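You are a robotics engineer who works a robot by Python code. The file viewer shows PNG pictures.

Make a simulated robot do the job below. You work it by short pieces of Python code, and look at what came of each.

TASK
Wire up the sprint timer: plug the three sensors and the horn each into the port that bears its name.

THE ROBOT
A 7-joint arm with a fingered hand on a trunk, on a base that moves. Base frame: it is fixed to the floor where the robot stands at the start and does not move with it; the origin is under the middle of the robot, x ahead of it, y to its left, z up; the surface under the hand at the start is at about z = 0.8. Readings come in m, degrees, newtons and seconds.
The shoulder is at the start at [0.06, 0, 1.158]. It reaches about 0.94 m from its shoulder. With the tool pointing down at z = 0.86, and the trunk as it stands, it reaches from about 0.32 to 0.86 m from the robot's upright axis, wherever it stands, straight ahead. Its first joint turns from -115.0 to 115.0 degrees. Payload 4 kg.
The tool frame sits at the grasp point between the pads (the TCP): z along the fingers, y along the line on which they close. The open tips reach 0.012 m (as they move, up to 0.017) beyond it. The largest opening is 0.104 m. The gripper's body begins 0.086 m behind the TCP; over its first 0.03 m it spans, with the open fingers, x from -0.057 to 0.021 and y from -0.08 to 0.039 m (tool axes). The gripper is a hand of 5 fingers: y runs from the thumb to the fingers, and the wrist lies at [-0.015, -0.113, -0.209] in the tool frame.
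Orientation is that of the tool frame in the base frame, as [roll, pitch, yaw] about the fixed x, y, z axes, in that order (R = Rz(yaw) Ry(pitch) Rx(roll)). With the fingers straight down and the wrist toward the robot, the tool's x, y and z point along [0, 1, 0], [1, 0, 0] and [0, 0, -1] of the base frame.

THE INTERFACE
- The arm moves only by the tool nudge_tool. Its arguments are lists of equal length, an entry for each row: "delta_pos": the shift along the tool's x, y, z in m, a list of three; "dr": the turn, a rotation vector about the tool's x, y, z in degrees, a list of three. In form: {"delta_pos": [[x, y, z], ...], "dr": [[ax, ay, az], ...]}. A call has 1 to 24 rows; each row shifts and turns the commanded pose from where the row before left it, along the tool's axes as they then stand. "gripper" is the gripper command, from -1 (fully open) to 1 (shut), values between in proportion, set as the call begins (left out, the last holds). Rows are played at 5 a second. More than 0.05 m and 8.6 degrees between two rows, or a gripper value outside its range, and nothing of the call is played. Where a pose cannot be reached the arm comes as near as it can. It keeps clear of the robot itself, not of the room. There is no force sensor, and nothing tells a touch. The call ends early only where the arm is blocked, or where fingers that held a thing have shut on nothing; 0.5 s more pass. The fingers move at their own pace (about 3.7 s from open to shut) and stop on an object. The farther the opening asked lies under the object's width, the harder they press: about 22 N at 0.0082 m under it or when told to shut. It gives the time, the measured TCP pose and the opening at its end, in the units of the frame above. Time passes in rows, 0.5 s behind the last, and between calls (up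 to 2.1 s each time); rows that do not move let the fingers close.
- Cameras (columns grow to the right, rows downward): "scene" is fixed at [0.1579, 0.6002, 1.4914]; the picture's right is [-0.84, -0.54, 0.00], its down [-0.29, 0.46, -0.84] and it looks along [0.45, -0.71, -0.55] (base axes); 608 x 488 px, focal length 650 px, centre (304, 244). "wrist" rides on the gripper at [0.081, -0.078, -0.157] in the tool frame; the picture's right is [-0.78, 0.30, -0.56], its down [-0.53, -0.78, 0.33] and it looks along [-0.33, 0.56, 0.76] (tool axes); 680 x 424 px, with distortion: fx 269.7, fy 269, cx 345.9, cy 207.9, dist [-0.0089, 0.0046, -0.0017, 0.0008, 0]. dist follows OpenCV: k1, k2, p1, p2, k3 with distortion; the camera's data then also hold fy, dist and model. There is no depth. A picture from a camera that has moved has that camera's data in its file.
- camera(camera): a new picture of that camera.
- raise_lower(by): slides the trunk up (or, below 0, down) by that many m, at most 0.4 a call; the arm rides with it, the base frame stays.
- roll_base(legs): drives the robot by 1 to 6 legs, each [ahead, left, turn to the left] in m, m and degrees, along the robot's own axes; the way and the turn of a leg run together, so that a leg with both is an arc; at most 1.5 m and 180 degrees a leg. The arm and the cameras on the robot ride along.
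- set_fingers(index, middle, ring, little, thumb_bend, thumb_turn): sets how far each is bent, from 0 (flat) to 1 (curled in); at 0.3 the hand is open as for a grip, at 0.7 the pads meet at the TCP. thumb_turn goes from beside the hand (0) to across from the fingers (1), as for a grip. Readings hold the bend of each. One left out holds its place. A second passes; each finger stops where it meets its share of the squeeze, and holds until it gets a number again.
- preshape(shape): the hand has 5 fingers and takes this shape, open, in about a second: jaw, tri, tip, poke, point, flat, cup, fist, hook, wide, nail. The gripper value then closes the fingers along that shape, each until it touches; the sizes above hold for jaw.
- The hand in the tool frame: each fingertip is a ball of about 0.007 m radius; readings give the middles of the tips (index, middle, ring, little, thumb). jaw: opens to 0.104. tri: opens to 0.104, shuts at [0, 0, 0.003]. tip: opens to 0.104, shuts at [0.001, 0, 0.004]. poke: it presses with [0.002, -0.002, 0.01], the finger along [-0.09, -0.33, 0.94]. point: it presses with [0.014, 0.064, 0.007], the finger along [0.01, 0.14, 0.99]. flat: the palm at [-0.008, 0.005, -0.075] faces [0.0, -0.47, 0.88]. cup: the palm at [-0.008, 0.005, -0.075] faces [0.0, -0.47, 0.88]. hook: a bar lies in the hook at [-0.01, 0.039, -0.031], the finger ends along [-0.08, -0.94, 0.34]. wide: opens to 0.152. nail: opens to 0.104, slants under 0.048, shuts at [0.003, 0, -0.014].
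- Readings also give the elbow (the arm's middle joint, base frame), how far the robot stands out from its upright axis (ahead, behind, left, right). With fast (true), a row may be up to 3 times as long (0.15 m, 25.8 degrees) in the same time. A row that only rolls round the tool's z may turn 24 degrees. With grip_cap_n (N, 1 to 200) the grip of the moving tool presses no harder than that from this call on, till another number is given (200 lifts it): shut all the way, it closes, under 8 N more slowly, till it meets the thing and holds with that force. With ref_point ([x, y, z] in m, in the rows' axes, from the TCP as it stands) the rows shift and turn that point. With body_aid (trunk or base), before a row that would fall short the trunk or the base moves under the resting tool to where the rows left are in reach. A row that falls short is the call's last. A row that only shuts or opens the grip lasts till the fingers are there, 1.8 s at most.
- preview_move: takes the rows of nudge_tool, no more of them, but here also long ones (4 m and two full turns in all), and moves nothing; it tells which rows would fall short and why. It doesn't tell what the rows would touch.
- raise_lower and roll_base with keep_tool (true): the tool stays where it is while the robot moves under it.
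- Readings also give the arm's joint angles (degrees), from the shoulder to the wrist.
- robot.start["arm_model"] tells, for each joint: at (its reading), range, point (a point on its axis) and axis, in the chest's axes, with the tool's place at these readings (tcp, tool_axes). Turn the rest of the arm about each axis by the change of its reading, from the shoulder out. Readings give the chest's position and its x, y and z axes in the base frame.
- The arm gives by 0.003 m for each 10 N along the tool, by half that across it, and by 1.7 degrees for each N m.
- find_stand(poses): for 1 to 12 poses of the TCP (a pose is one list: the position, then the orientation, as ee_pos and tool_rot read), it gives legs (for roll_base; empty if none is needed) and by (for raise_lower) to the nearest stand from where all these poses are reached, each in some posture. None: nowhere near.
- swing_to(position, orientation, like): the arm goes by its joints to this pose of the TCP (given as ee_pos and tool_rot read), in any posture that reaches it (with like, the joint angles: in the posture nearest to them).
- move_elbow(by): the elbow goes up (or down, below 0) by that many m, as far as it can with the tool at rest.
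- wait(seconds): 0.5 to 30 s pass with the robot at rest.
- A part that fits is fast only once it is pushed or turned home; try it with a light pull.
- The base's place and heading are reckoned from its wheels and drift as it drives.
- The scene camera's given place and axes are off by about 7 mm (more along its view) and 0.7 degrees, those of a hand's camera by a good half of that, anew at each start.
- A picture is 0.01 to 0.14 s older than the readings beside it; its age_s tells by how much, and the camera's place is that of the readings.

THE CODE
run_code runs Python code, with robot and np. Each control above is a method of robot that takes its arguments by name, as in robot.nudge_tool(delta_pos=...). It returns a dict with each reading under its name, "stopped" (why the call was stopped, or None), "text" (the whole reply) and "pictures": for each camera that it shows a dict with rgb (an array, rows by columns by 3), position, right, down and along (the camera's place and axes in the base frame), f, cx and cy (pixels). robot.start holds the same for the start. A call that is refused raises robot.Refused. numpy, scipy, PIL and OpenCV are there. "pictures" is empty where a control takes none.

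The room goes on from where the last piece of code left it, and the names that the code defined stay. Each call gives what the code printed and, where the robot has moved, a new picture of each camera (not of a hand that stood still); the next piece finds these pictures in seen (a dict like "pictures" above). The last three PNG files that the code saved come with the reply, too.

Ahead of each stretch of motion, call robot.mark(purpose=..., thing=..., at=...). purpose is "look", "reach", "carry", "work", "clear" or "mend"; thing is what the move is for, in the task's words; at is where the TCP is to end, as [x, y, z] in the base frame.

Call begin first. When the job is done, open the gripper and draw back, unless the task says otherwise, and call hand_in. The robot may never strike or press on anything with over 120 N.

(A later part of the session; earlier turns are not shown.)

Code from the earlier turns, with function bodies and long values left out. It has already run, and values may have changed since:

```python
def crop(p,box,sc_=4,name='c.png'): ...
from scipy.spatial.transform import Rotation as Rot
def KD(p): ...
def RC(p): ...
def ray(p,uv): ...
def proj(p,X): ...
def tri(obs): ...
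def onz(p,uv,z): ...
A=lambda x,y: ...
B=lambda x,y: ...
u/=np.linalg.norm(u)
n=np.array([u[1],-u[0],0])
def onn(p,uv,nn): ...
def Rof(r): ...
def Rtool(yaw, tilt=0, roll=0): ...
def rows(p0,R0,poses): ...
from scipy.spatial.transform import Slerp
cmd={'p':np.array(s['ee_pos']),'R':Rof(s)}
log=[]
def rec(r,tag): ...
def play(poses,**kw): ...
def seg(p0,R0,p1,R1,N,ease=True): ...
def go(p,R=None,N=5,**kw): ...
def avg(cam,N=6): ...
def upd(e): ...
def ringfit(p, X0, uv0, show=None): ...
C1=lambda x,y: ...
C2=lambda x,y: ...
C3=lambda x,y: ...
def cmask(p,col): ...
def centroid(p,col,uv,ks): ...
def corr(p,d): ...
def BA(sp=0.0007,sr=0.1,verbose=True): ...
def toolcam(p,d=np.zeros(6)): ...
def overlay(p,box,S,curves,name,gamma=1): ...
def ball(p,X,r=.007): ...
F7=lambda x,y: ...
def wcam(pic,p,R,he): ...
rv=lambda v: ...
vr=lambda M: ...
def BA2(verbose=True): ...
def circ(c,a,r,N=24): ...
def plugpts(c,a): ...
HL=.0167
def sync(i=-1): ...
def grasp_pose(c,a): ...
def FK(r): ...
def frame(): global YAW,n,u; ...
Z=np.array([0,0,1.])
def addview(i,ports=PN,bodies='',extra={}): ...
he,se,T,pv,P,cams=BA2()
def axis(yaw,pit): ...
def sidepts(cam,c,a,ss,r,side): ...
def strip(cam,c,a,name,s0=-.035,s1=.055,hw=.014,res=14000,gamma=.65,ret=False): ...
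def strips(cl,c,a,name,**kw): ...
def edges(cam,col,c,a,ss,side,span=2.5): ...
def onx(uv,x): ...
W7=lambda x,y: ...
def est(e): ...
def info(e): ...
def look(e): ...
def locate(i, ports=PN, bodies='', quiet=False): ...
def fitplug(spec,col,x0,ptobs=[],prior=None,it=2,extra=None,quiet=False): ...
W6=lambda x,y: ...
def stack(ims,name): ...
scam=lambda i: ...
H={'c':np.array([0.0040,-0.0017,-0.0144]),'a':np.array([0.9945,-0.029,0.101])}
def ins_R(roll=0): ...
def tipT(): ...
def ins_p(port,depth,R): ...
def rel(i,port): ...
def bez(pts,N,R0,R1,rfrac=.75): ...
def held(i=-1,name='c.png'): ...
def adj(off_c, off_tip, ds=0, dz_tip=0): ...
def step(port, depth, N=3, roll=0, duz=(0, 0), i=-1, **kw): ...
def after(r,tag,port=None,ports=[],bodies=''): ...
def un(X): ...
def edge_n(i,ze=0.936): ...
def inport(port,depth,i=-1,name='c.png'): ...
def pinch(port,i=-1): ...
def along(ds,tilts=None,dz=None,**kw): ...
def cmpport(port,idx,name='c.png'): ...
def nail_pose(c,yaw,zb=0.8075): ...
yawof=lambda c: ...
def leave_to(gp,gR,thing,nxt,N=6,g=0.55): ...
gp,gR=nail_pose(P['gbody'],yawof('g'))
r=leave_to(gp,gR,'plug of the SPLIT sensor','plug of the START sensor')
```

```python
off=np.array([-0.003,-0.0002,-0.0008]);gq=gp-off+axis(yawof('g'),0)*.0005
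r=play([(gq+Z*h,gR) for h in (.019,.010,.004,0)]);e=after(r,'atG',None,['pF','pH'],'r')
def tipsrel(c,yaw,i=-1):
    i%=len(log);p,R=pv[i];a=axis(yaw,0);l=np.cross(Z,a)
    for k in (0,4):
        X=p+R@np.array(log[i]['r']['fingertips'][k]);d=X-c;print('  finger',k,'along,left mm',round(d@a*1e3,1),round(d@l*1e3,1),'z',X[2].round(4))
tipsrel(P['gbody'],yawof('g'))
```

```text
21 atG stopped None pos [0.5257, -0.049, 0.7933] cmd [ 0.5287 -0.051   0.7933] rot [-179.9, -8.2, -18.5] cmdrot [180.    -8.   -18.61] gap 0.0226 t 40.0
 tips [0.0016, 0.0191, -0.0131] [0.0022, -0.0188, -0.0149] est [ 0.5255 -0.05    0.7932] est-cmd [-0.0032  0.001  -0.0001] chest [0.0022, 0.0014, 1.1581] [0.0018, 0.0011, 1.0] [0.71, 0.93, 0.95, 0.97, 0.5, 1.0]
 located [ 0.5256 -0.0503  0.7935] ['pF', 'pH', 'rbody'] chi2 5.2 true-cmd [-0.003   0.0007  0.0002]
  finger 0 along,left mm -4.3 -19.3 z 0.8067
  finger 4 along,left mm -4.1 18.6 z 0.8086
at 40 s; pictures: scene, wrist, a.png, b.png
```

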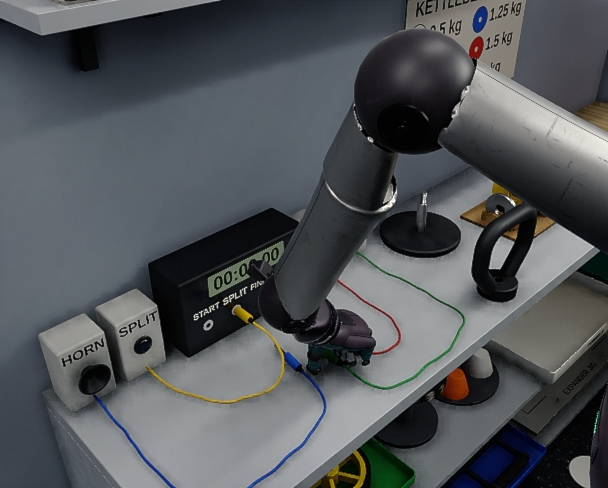

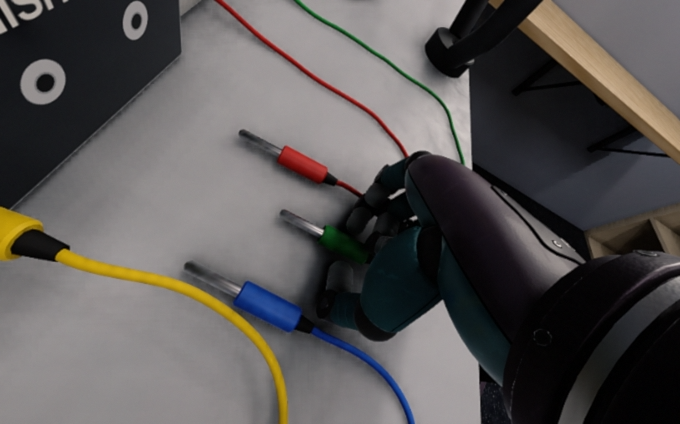

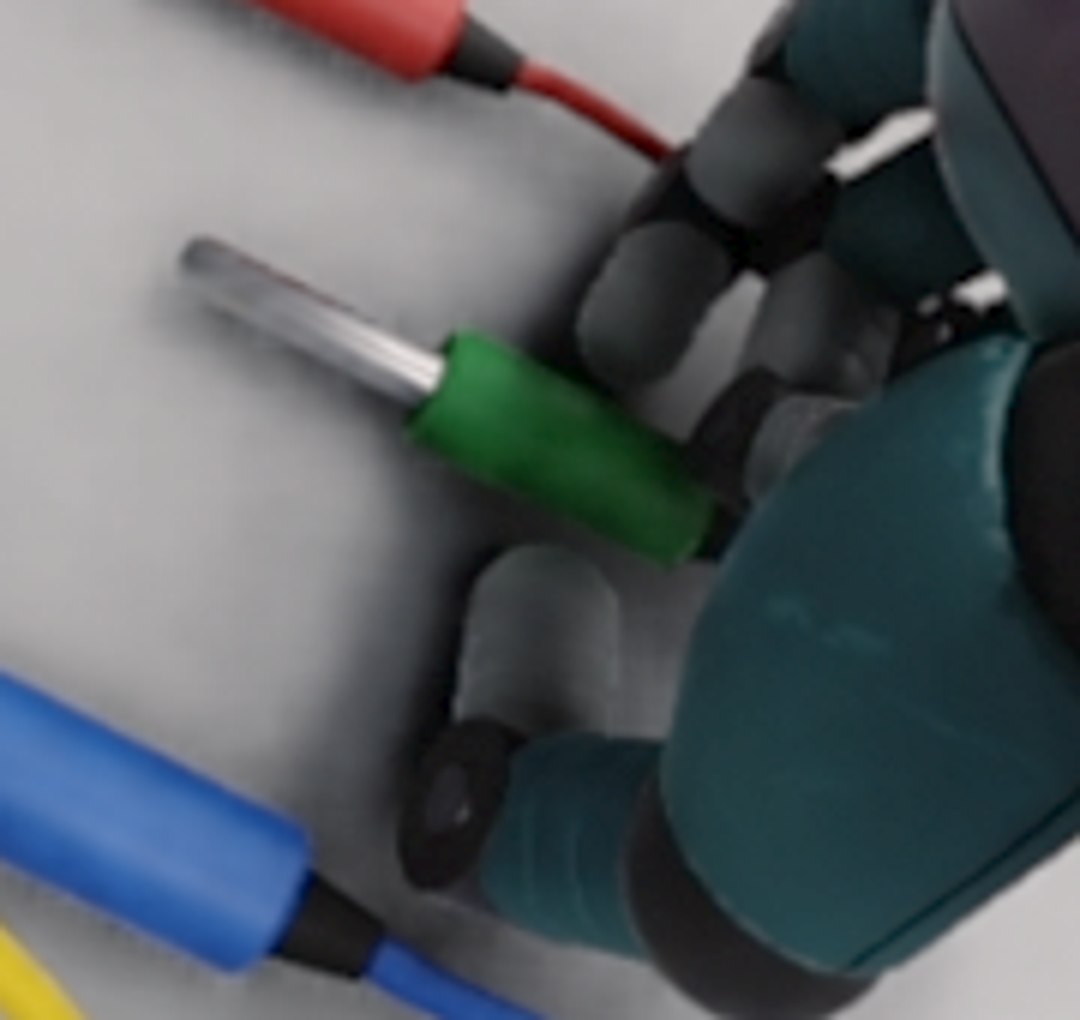

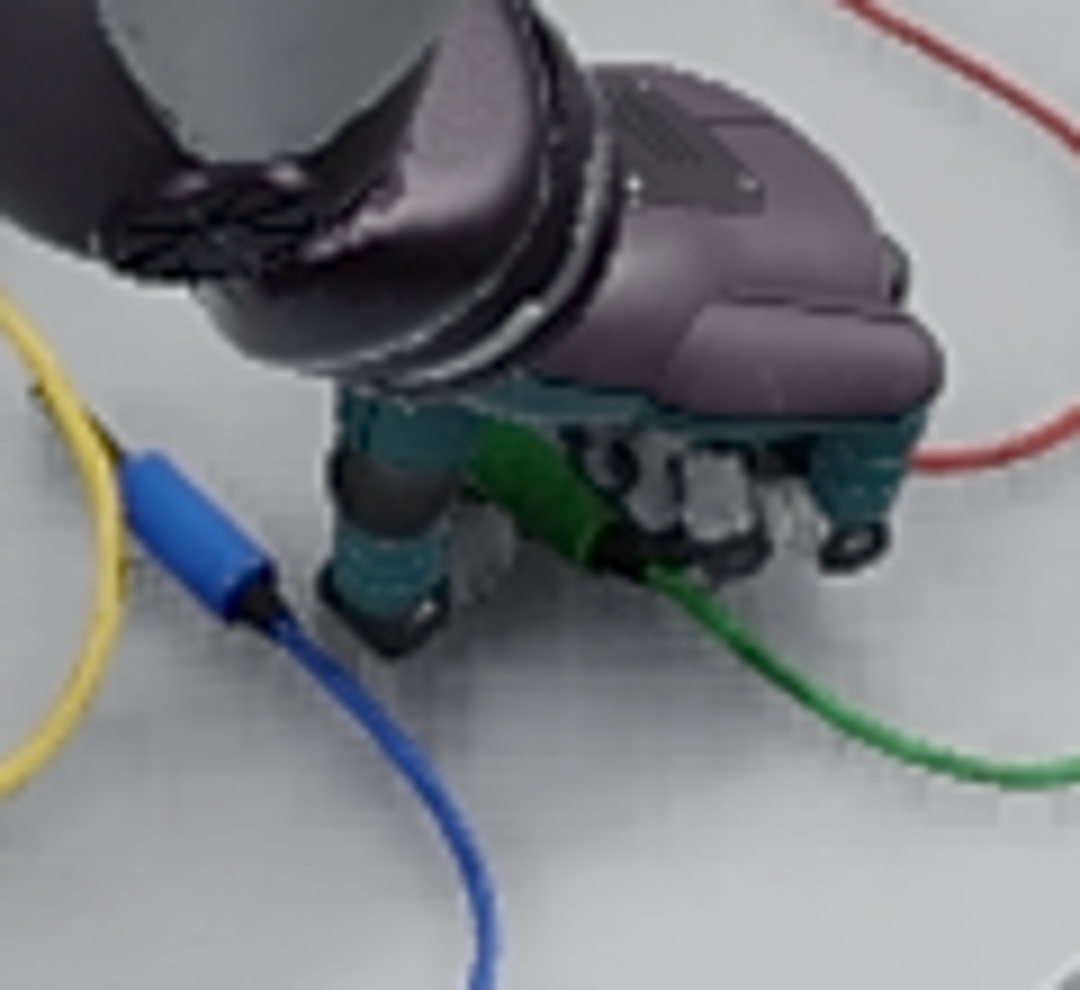

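```python
q=cmd['p']+[0.0003,-0.0002,-0.0017]
r=play([(q,cmd['R'])]*5,gripper=1,grip_cap_n=5);e=after(r,'closedG',None,['pF','pH'],'r');tipsrel(P['gbody'],yawof('g'))
def setH(c,yaw,i=-1):
    p,R=pv[i%len(log)];c=np.array(c);c[2]=0.8073;H['c']=R.T@(c-p);H['a']=R.T@axis(yaw,0)
setH(P['gbody'],yawof('g'));held()
def cable(px):
    pts=np.array([un(onz(cams['sc'],p,.803)) for p in px]);pts[:,2]=0
    d=np.r_[0,np.cumsum(np.linalg.norm(np.diff(pts,axis=0),axis=1))];N=int(d[-1]/.012)
    from scipy.interpolate import CubicSpline
    return CubicSpline(d,pts)(np.linspace(0,d[-1],N)),d[-1]
gc,L=cable([(356,255),(385,272),(410,283),(440,301),(463,316),(458,340),(435,361),(410,380),(385,388),(362,380),(343,366)]);print(L)
yc,L=cable([(149,373),(175,398),(205,428),(240,441),(268,432),(276,410),(268,393),(257,384)]);print(L)
def sim(X,path,Lg=.06,mu=.6):
    X=X.copy();N=len(X);l=np.linalg.norm(np.diff(X,axis=0),axis=1);h=l.mean()
    D=np.diff(np.eye(N),2,axis=0);Kb=np.kron(D.T@D*Lg**3/h**3,np.eye(3))
    for e_ in path:
        X0=X.copy();Nf=np.where(X[:,2]<2e-4,h,0)
        for it in range(14):
            d=np.linalg.norm((X-X0)[:,:2],axis=1);w=mu*Nf/np.maximum(d,2e-3 if it==0 else 2e-5);kz=np.where(X[:,2]<=1e-6,200.,0)
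            dg=np.c_[w,w,kz].ravel();reg=3.
            Am=Kb+np.diag(dg+reg);b=np.c_[w*X0[:,0],w*X0[:,1],-h*np.ones(N)].ravel()+reg*X.ravel()
            t=np.diff(X,axis=0);t/=np.linalg.norm(t,axis=1)[:,None];C=[];c=[]
            for i in range(1,N-2):
                row=np.zeros(3*N);row[3*i:3*i+3]=-t[i];row[3*i+3:3*i+6]=t[i];C.append(row);c.append(l[i])
            for i,v in ((0,X0[0]),(1,X0[1]),(N-1,e_),(N-2,e_-[0,l[-1],0])):
                for k in range(3):row=np.zeros(3*N);row[3*i+k]=1;C.append(row);c.append(v[k])
            C=np.array(C);X=np.linalg.solve(np.block([[Am,C.T],[C,np.zeros((len(C),)*2)]]),np.r_[b,c])[:3*N].reshape(N,3)
    return X
def poly(ps,st=.004):
    o=[]
    for a,b in zip(ps,ps[1:]):
        a,b=np.array(a,float),np.array(b,float);k=max(1,int(np.linalg.norm(b-a)/st));o+=[a+(b-a)*(i+1)/k for i in range(k)]
    return o
toW=lambda X:P['pS']*[1,1,0]+np.outer(X[:,0],u)+np.outer(X[:,1],n)+np.outer(X[:,2]+.803,Z)
cs=[]
for Lg,col in ((.045,'red'),(.065,'lime')):
    X=sim(yc,poly([yc[-1],(-.02,-.135,.02),(-.055,-.1,.043),(-.055,-.044,.043)]),Lg);cs.append((proj(cams['sc'],toW(X)),col))
    for ov in (0,.04,.08):
        X=sim(gc,poly([gc[-1],gc[-1]+[0,0,.04],(ov,-.18,.045),(0,-.1,.043),(0,-.044,.043)]),Lg);cs.append((proj(cams['sc'],toW(X)),col))
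        k=np.argmin(abs(X[:,0]+.066));print(Lg,ov,X[k])
overlay(log[-1]['s'],(130,240,490,460),4,cs,'b.png')
```

```text
22 closedG stopped None pos [0.526, -0.0509, 0.7913] cmd [ 0.529  -0.0512  0.7916] rot [-179.9, -8.3, -18.5] cmdrot [180.    -8.   -18.61] gap 0.01 t 41.6
 tips [0.0024, 0.0109, -0.0138] [0.0016, -0.0133, -0.0162] est [ 0.5263 -0.0515  0.7917] est-cmd [-0.0026 -0.0003  0.0001] chest [0.0021, 0.0014, 1.1581] [0.0017, 0.0011, 1.0] [0.74, 0.97, 0.99, 1.0, 0.5, 1.0]
 located [ 0.5268 -0.0507  0.7923] ['pF', 'pH', 'rbody'] chi2 11.0 true-cmd [-0.0021  0.0005  0.0007]
  finger 0 along,left mm -2.4 -11.1 z 0.8063
  finger 4 along,left mm -3.6 13.1 z 0.8086
0.5558078569486649
0.3406322158922631
0.045 0 [-0.0656 -0.1193  0.0048]
0.045 0.04 [-0.0701 -0.1322  0.002 ]
0.045 0.08 [-0.0626 -0.1784 -0.0001]
0.065 0 [-0.0671 -0.1357  0.0059]
0.065 0.04 [-0.0698 -0.1489  0.0031]
0.065 0.08 [-0.0708 -0.1874 -0.0001]
at 42 s; pictures: scene, wrist, a.png, c.png, b.png
```

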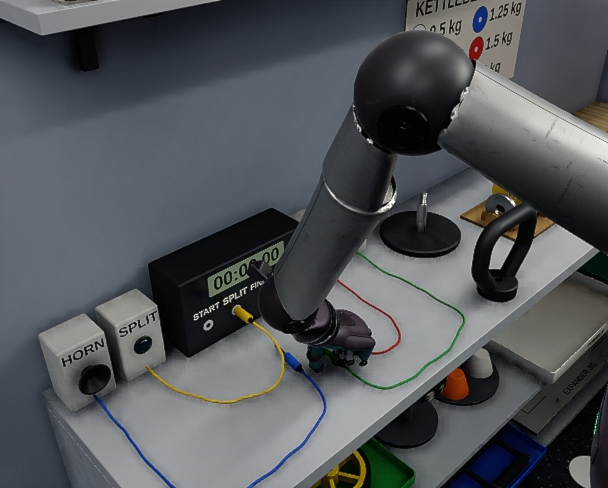

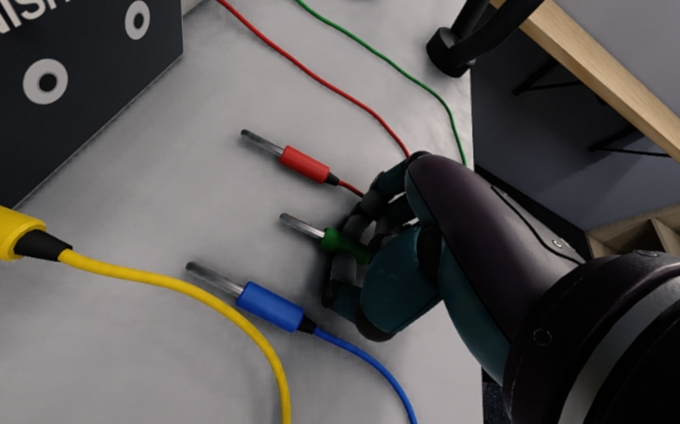

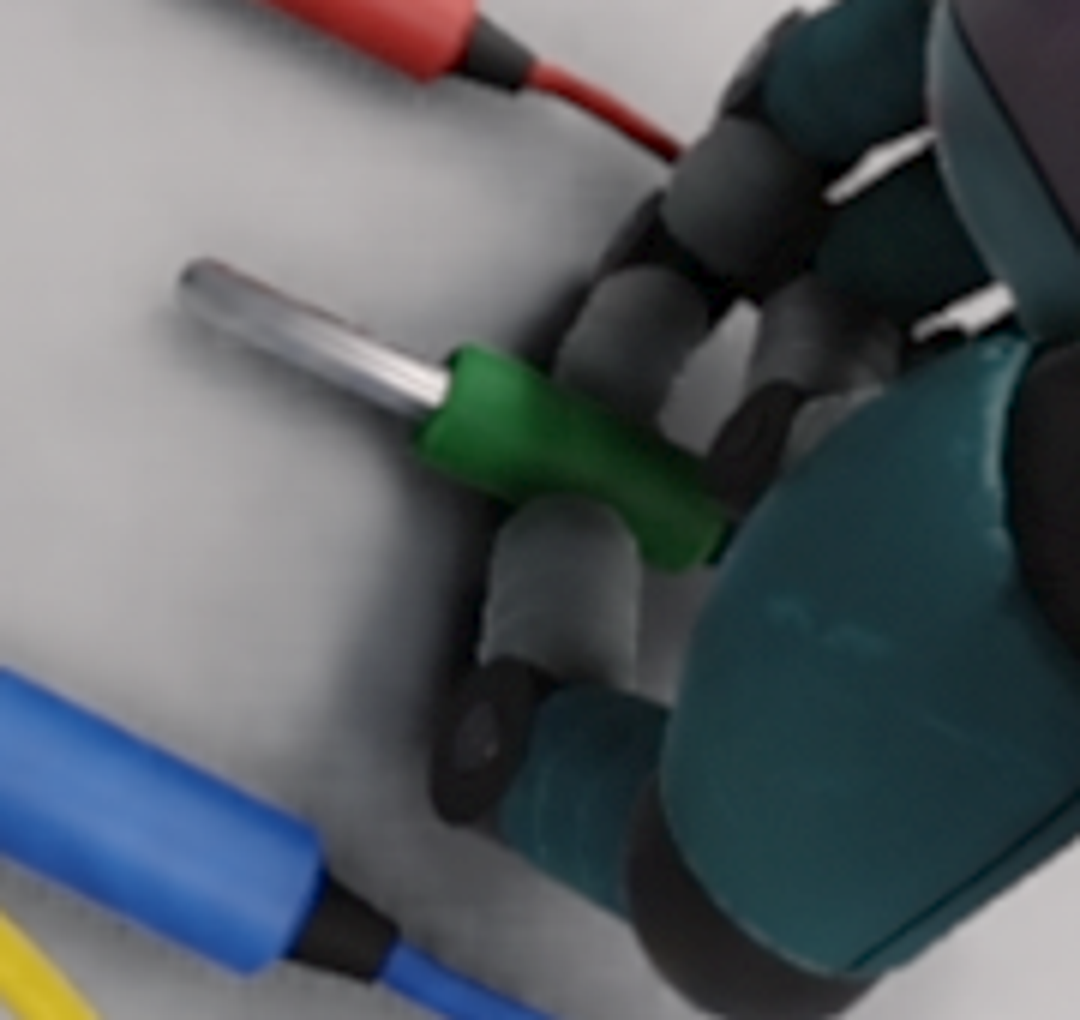

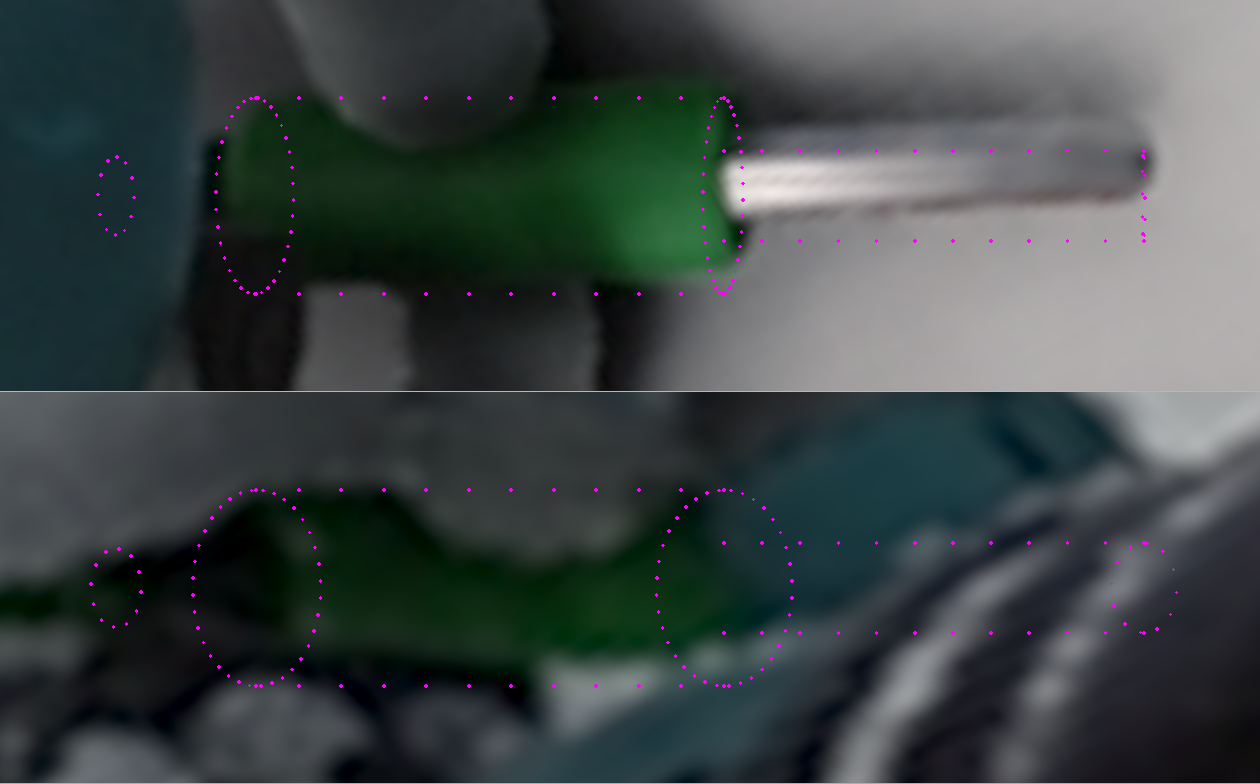

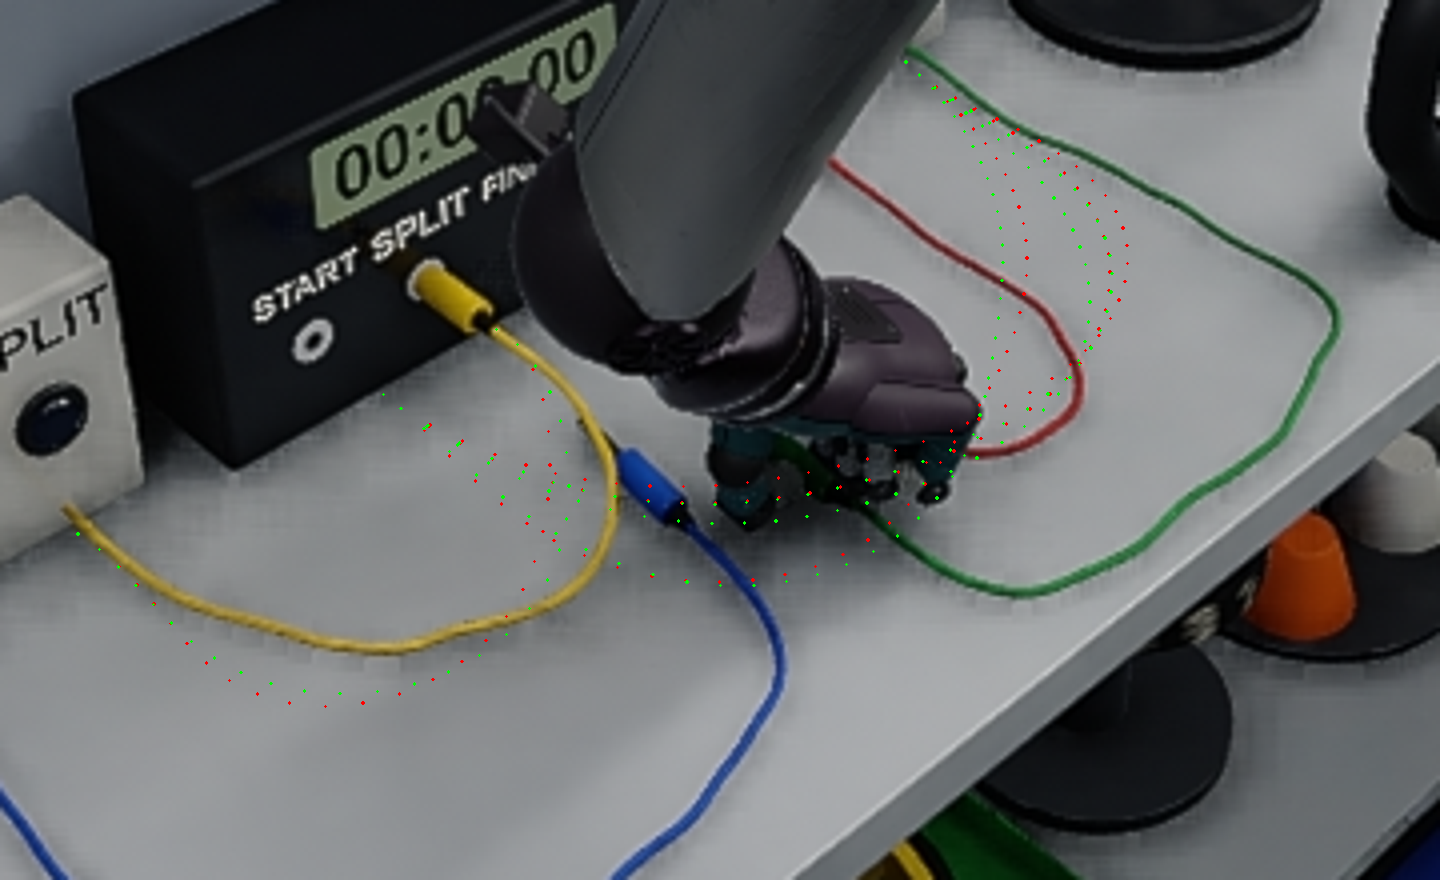

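```python
adj(-14,-38)
Ri=ins_R();tg=ins_p('pS',-.024,Ri)-np.array([-.002,-.0012,-.0008])
robot.mark(purpose='carry',thing='plug of the START sensor',at=ins_p('pS',-.003,Ri).tolist())
c0=cmd['p'].copy();R0=cmd['R'].copy()
UN=lambda a,b,z:P['pS']*[1,1,0]+u*a+n*b+Z*z
from scipy.interpolate import CubicSpline
def spl(pts,N,R0,R1,rfrac=.8):
    pts=np.array(pts);d=np.r_[0,np.cumsum(np.linalg.norm(np.diff(pts,axis=0),axis=1))];S=CubicSpline(d/d[-1],pts,bc_type='natural');sl=Slerp([0,1],Rot.from_matrix([R0,R1]));out=[]
    for i in range(1,N+1):
        t=i/N;t=.45*t+.55*t*t*(3-2*t);out.append((S(t),sl(min(1,t/rfrac)).as_matrix()))
    return out
poses=[(c0+Z*h,R0) for h in (.006,.014,.022)]
poses+=spl([c0+Z*.022,UN(-.095,-.158,.831),UN(-.03,-.164,.838),UN(.022,-.158,.838),UN(.032,-.138,.837),UN(.012,-.107,.834),tg-n*.009],16,R0,Ri)+[(tg-n*.004,Ri),(tg,Ri)]
print(np.array([un(p) for p,R in poses]).round(3).tolist())
e=after(play(poses),'preG','pS',['pS','pF','pH'])
```

```text
{'c': array([ 0.0049, -0.0013, -0.0145]), 'a': array([ 0.9886, -0.0384,  0.1454])}
[[-0.116, -0.152, 0.798], [-0.116, -0.152, 0.806], [-0.116, -0.152, 0.814], [-0.11, -0.154, 0.819], [-0.102, -0.156, 0.826], [-0.092, -0.159, 0.833], [-0.079, -0.16, 0.837], [-0.063, -0.161, 0.839], [-0.045, -0.163, 0.838], [-0.025, -0.165, 0.838], [-0.005, -0.166, 0.838], [0.013, -0.163, 0.838], [0.027, -0.152, 0.838], [0.032, -0.136, 0.837], [0.025, -0.122, 0.836], [0.014, -0.11, 0.834], [0.007, -0.099, 0.833], [0.003, -0.089, 0.832], [0.0, -0.082, 0.832], [0.0, -0.077, 0.832], [0.0, -0.073, 0.832]]
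23 preG stopped None pos [0.6331, 0.0415, 0.8321] cmd [0.6345 0.0425 0.8317] rot [179.9, -8.6, -16.5] cmdrot [180.    -8.37 -16.26] gap 0.0091 t 46.3
 tips [0.0033, 0.011, -0.0135] [0.0021, -0.0144, -0.016] est [0.6331 0.0408 0.8318] est-cmd [-0.0014 -0.0018  0.0001] chest [0.0035, 0.0015, 1.159] [0.0021, 0.0013, 1.0] [0.74, 0.98, 0.99, 1.0, 0.5, 1.0]
 located [0.633  0.0413 0.8318] ['pS', 'pF', 'pH'] chi2 18.2 true-cmd [-0.0015 -0.0013  0.    ]
 tip rel port mm u,n,z [ -0.07 -23.54   1.06] axis deg [-0.21  0.25]
at 46 s; pictures: scene, wrist, a.png, b.png, c.png
```

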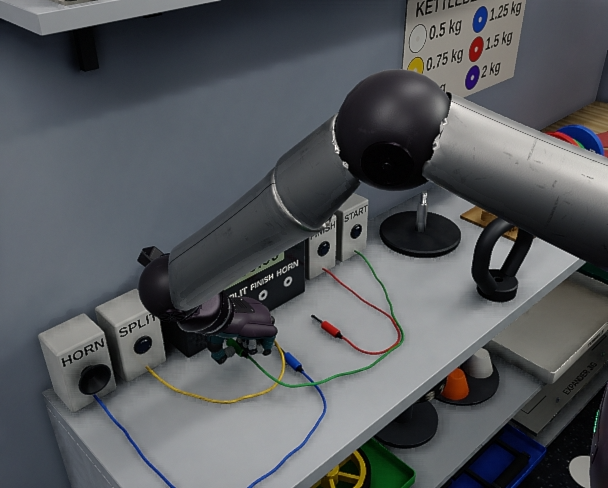

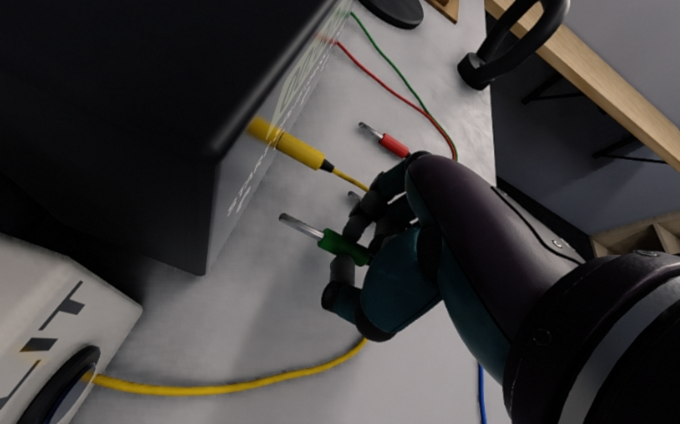

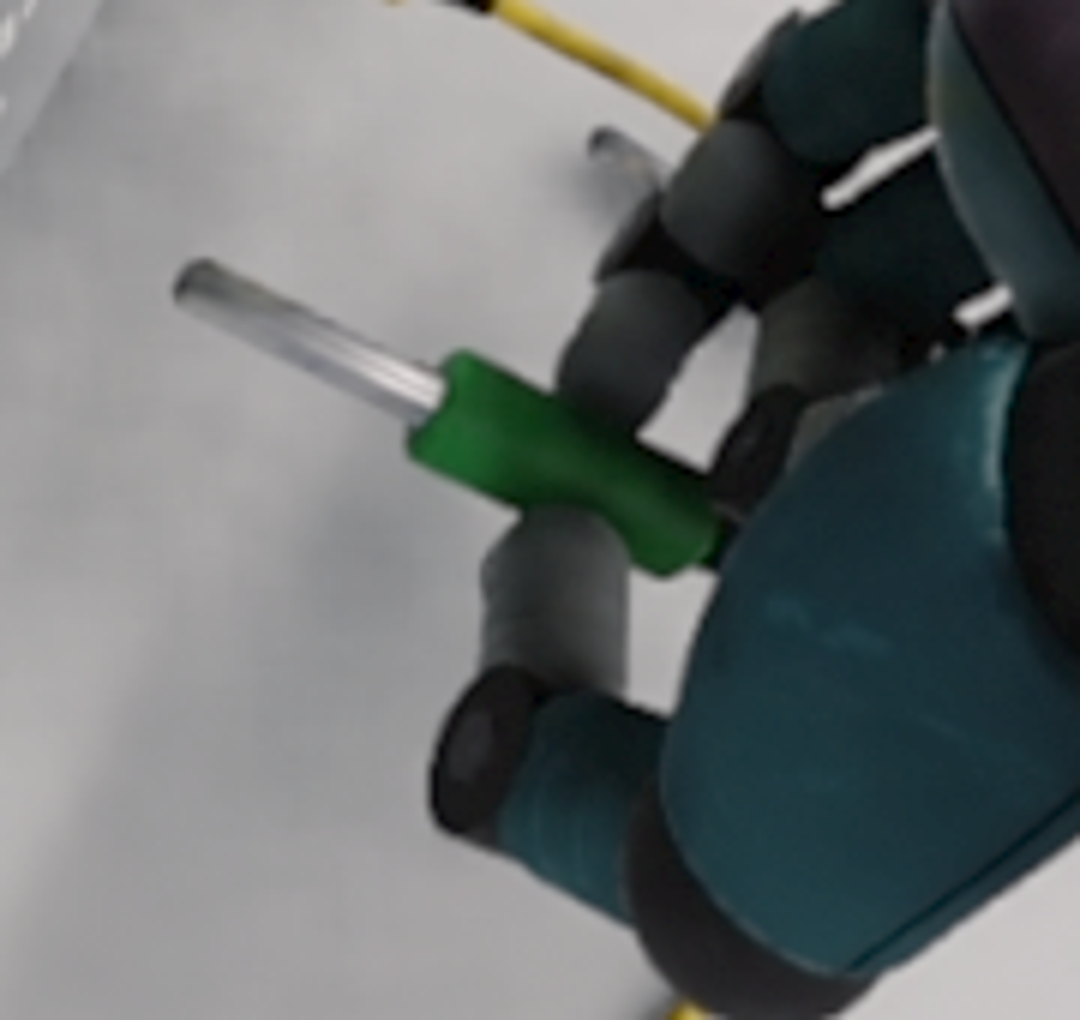

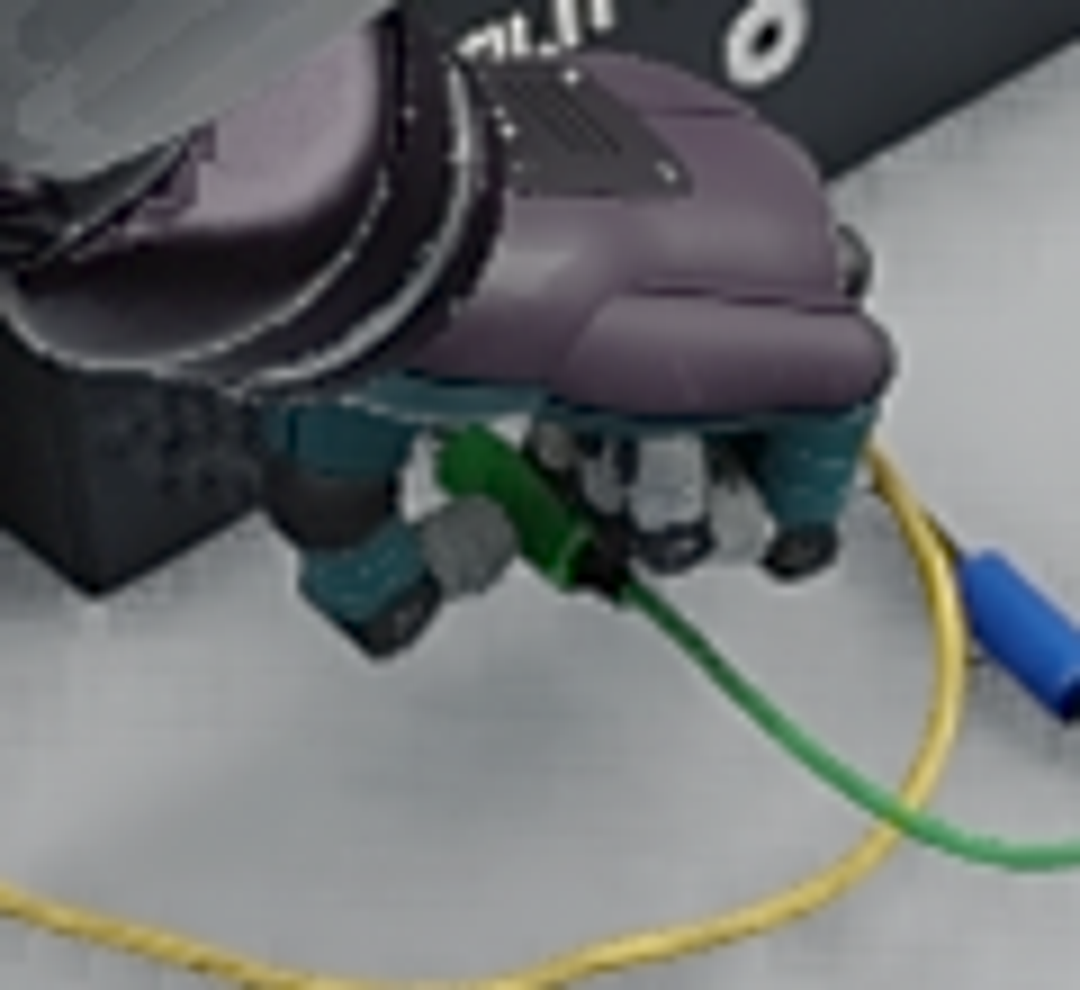

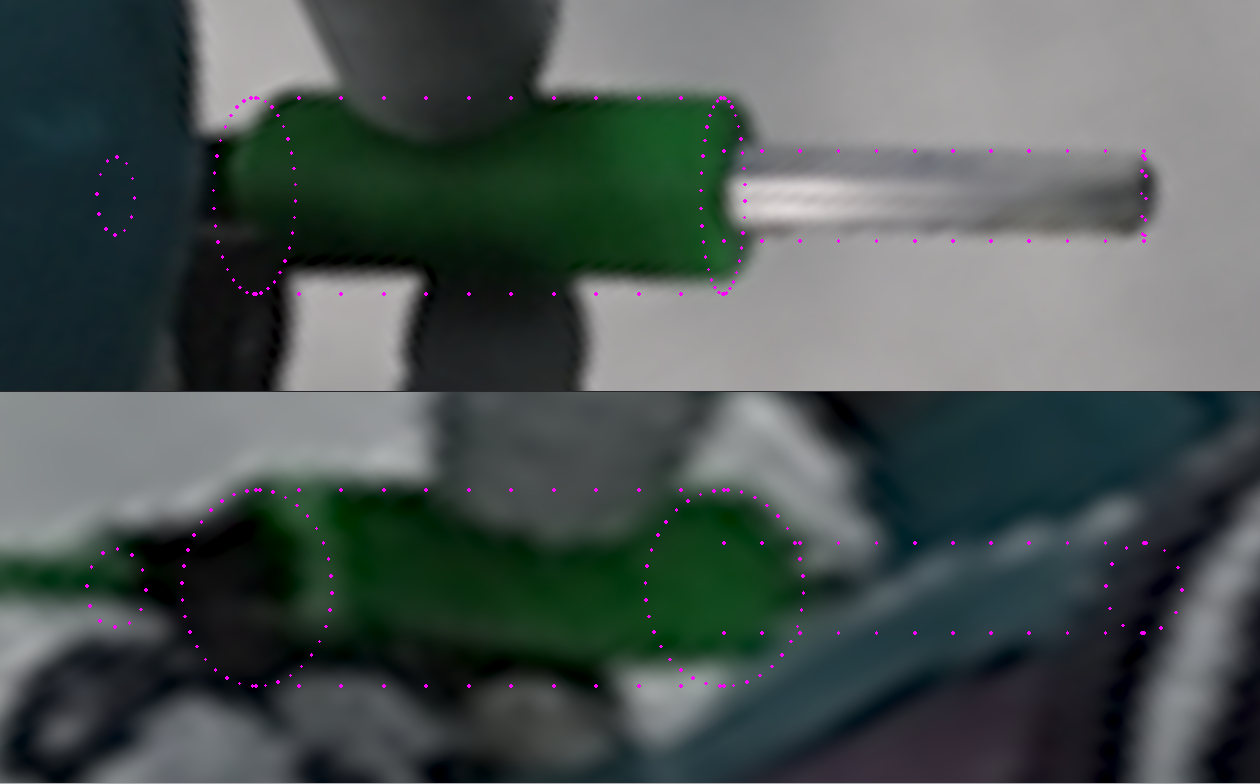

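```python
adj(-11,-1,4);rel(-1,'pS')
e=after(step('pS',-.0035,4,duz=(-.0001,-.0002)),'nearG','pS');print(FK(e['r'])[1]-pv[len(log)-1][0],FK(log[-2]['r'])[1]-pv[len(log)-2][0])
```

```text
{'c': array([ 0.0052, -0.0022, -0.0145]), 'a': array([ 0.9891, -0.0214,  0.1455])}
 tip rel port mm u,n,z [  0.   -23.23   1.11] axis deg [-1.19  0.26]
24 nearG stopped None pos [0.6514, 0.0348, 0.8315] cmd [0.6533 0.0367 0.8307] rot [-179.6, -8.5, -15.3] cmdrot [-179.81   -8.11  -15.1 ] gap 0.0091 t 47.6
 tips [0.0033, 0.011, -0.0135] [0.0021, -0.0144, -0.016] est [0.6512 0.0349 0.8301] est-cmd [-0.0021 -0.0017 -0.0005] chest [0.0036, 0.0014, 1.159] [0.0022, 0.0012, 1.0] [0.74, 0.98, 0.99, 1.0, 0.5, 1.0]
 located [0.6512 0.0349 0.8301] [] chi2 0.0 true-cmd [-0.0021 -0.0017 -0.0005]
 tip rel port mm u,n,z [-0.77 -4.01 -0.59] axis deg [0.07 0.17]
[0.0015 0.0012 0.0011] [ 0.0004  0.0008 -0.    ]
at 48 s; pictures: scene, wrist, a.png, b.png, c.png
```

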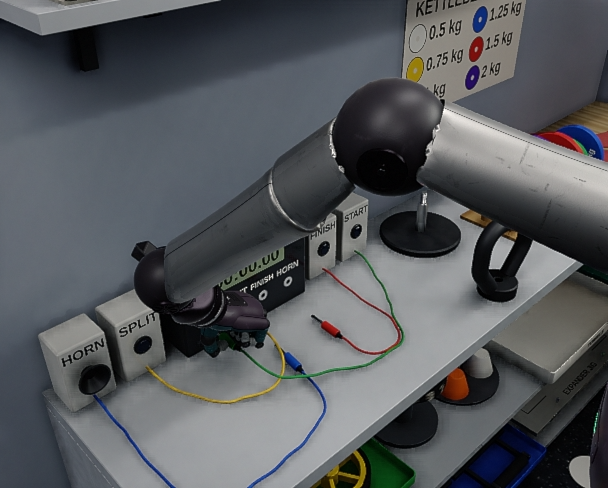

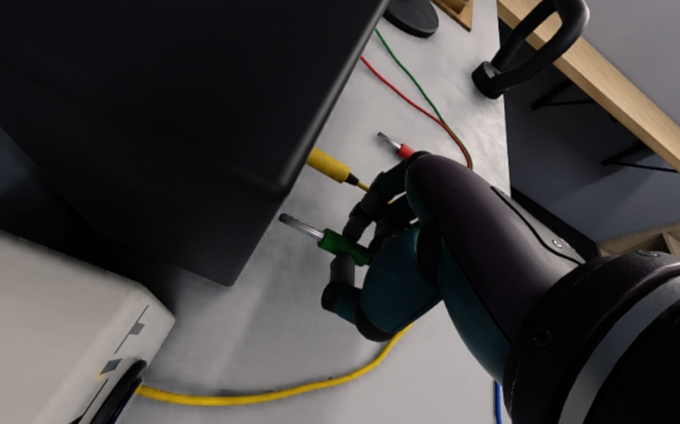

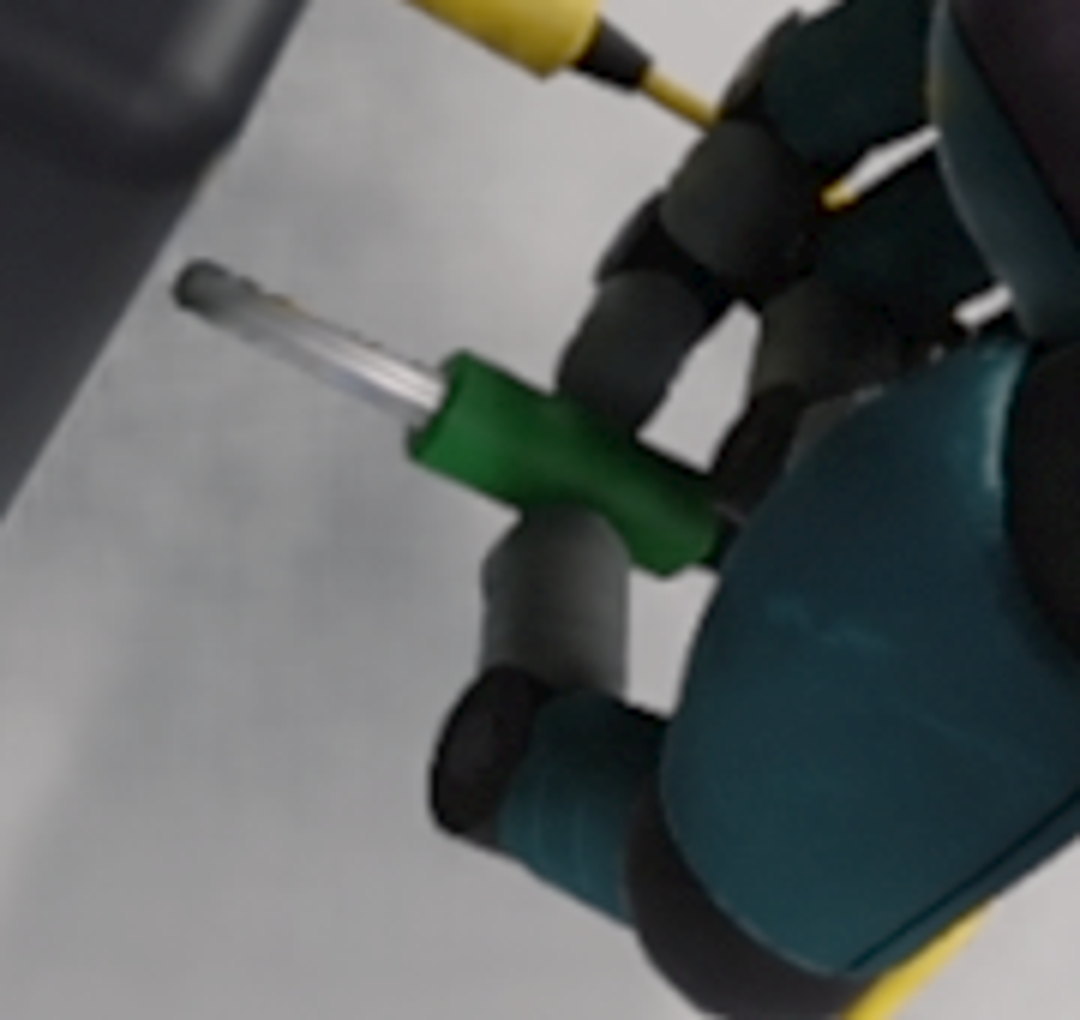

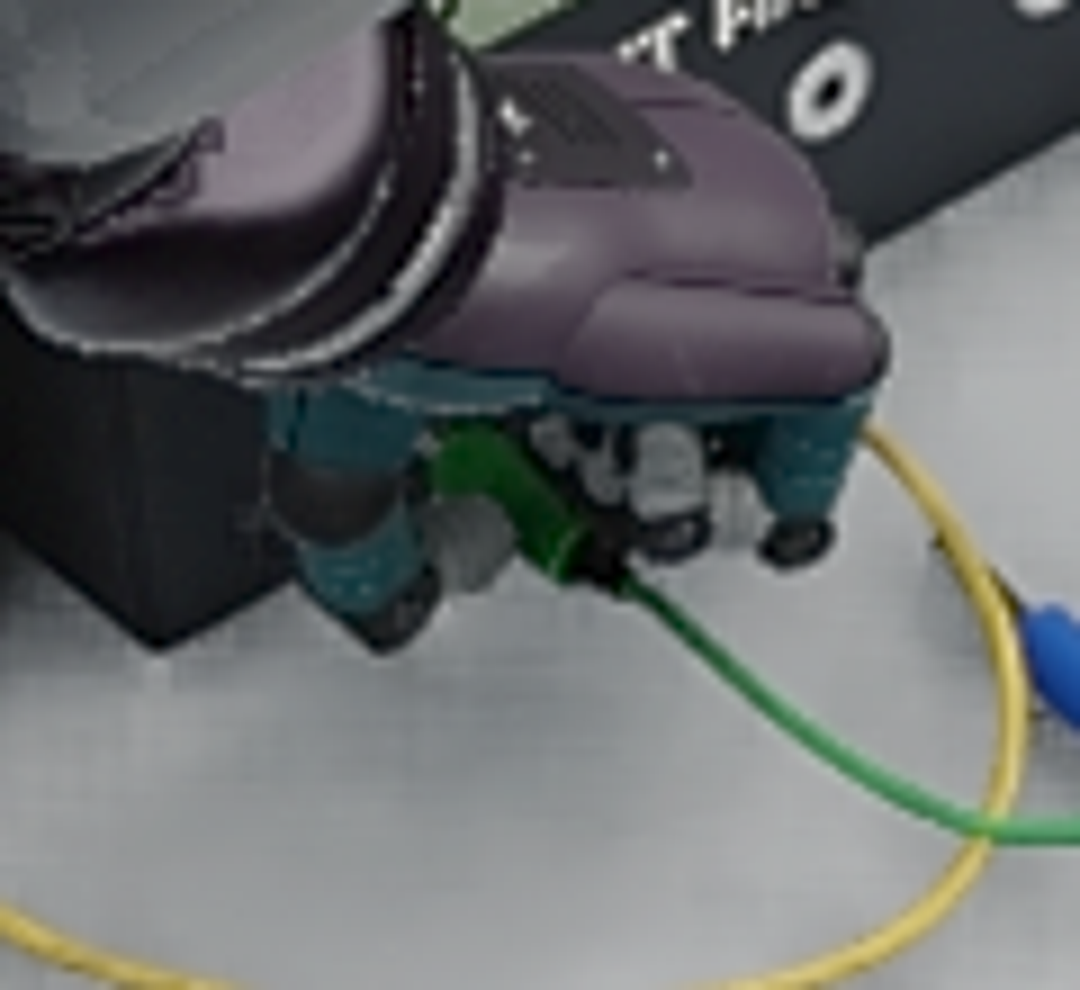

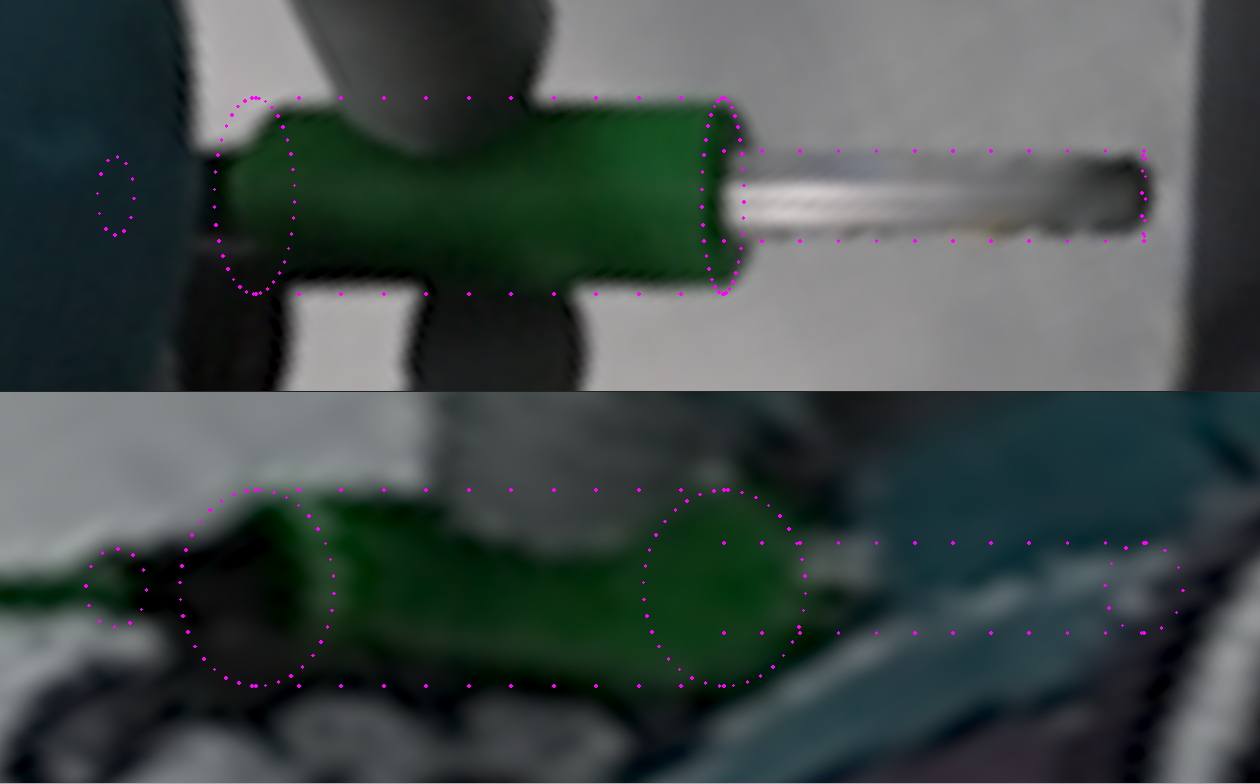

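```python
robot.mark(purpose='work',thing='plug of the START sensor into the START port',at=ins_p('pS',.031,ins_R()).tolist())
e=after(step('pS',.0065,4,duz=(-.0004,-.0004)),'inG1','pS')
```

```text
25 inG1 stopped None pos [0.6632, 0.0346, 0.8312] cmd [0.6635 0.0344 0.831 ] rot [179.8, -8.1, -15.2] cmdrot [179.77  -7.95 -15.11] gap 0.0091 t 48.8
 tips [0.0033, 0.011, -0.0135] [0.0021, -0.0144, -0.016] est [0.6627 0.0342 0.8314] est-cmd [-0.0008 -0.0002  0.0003] chest [0.0037, 0.0014, 1.159] [0.0023, 0.0012, 1.0] [0.74, 0.98, 0.99, 1.0, 0.5, 1.0]
 located [0.6627 0.0342 0.8314] [] chi2 0.0 true-cmd [-0.0008 -0.0002  0.0003]
 tip rel port mm u,n,z [1.44 7.43 0.23] axis deg [ 0.03 -0.25]
at 49 s; pictures: scene, wrist, a.png, b.png, c.png
```

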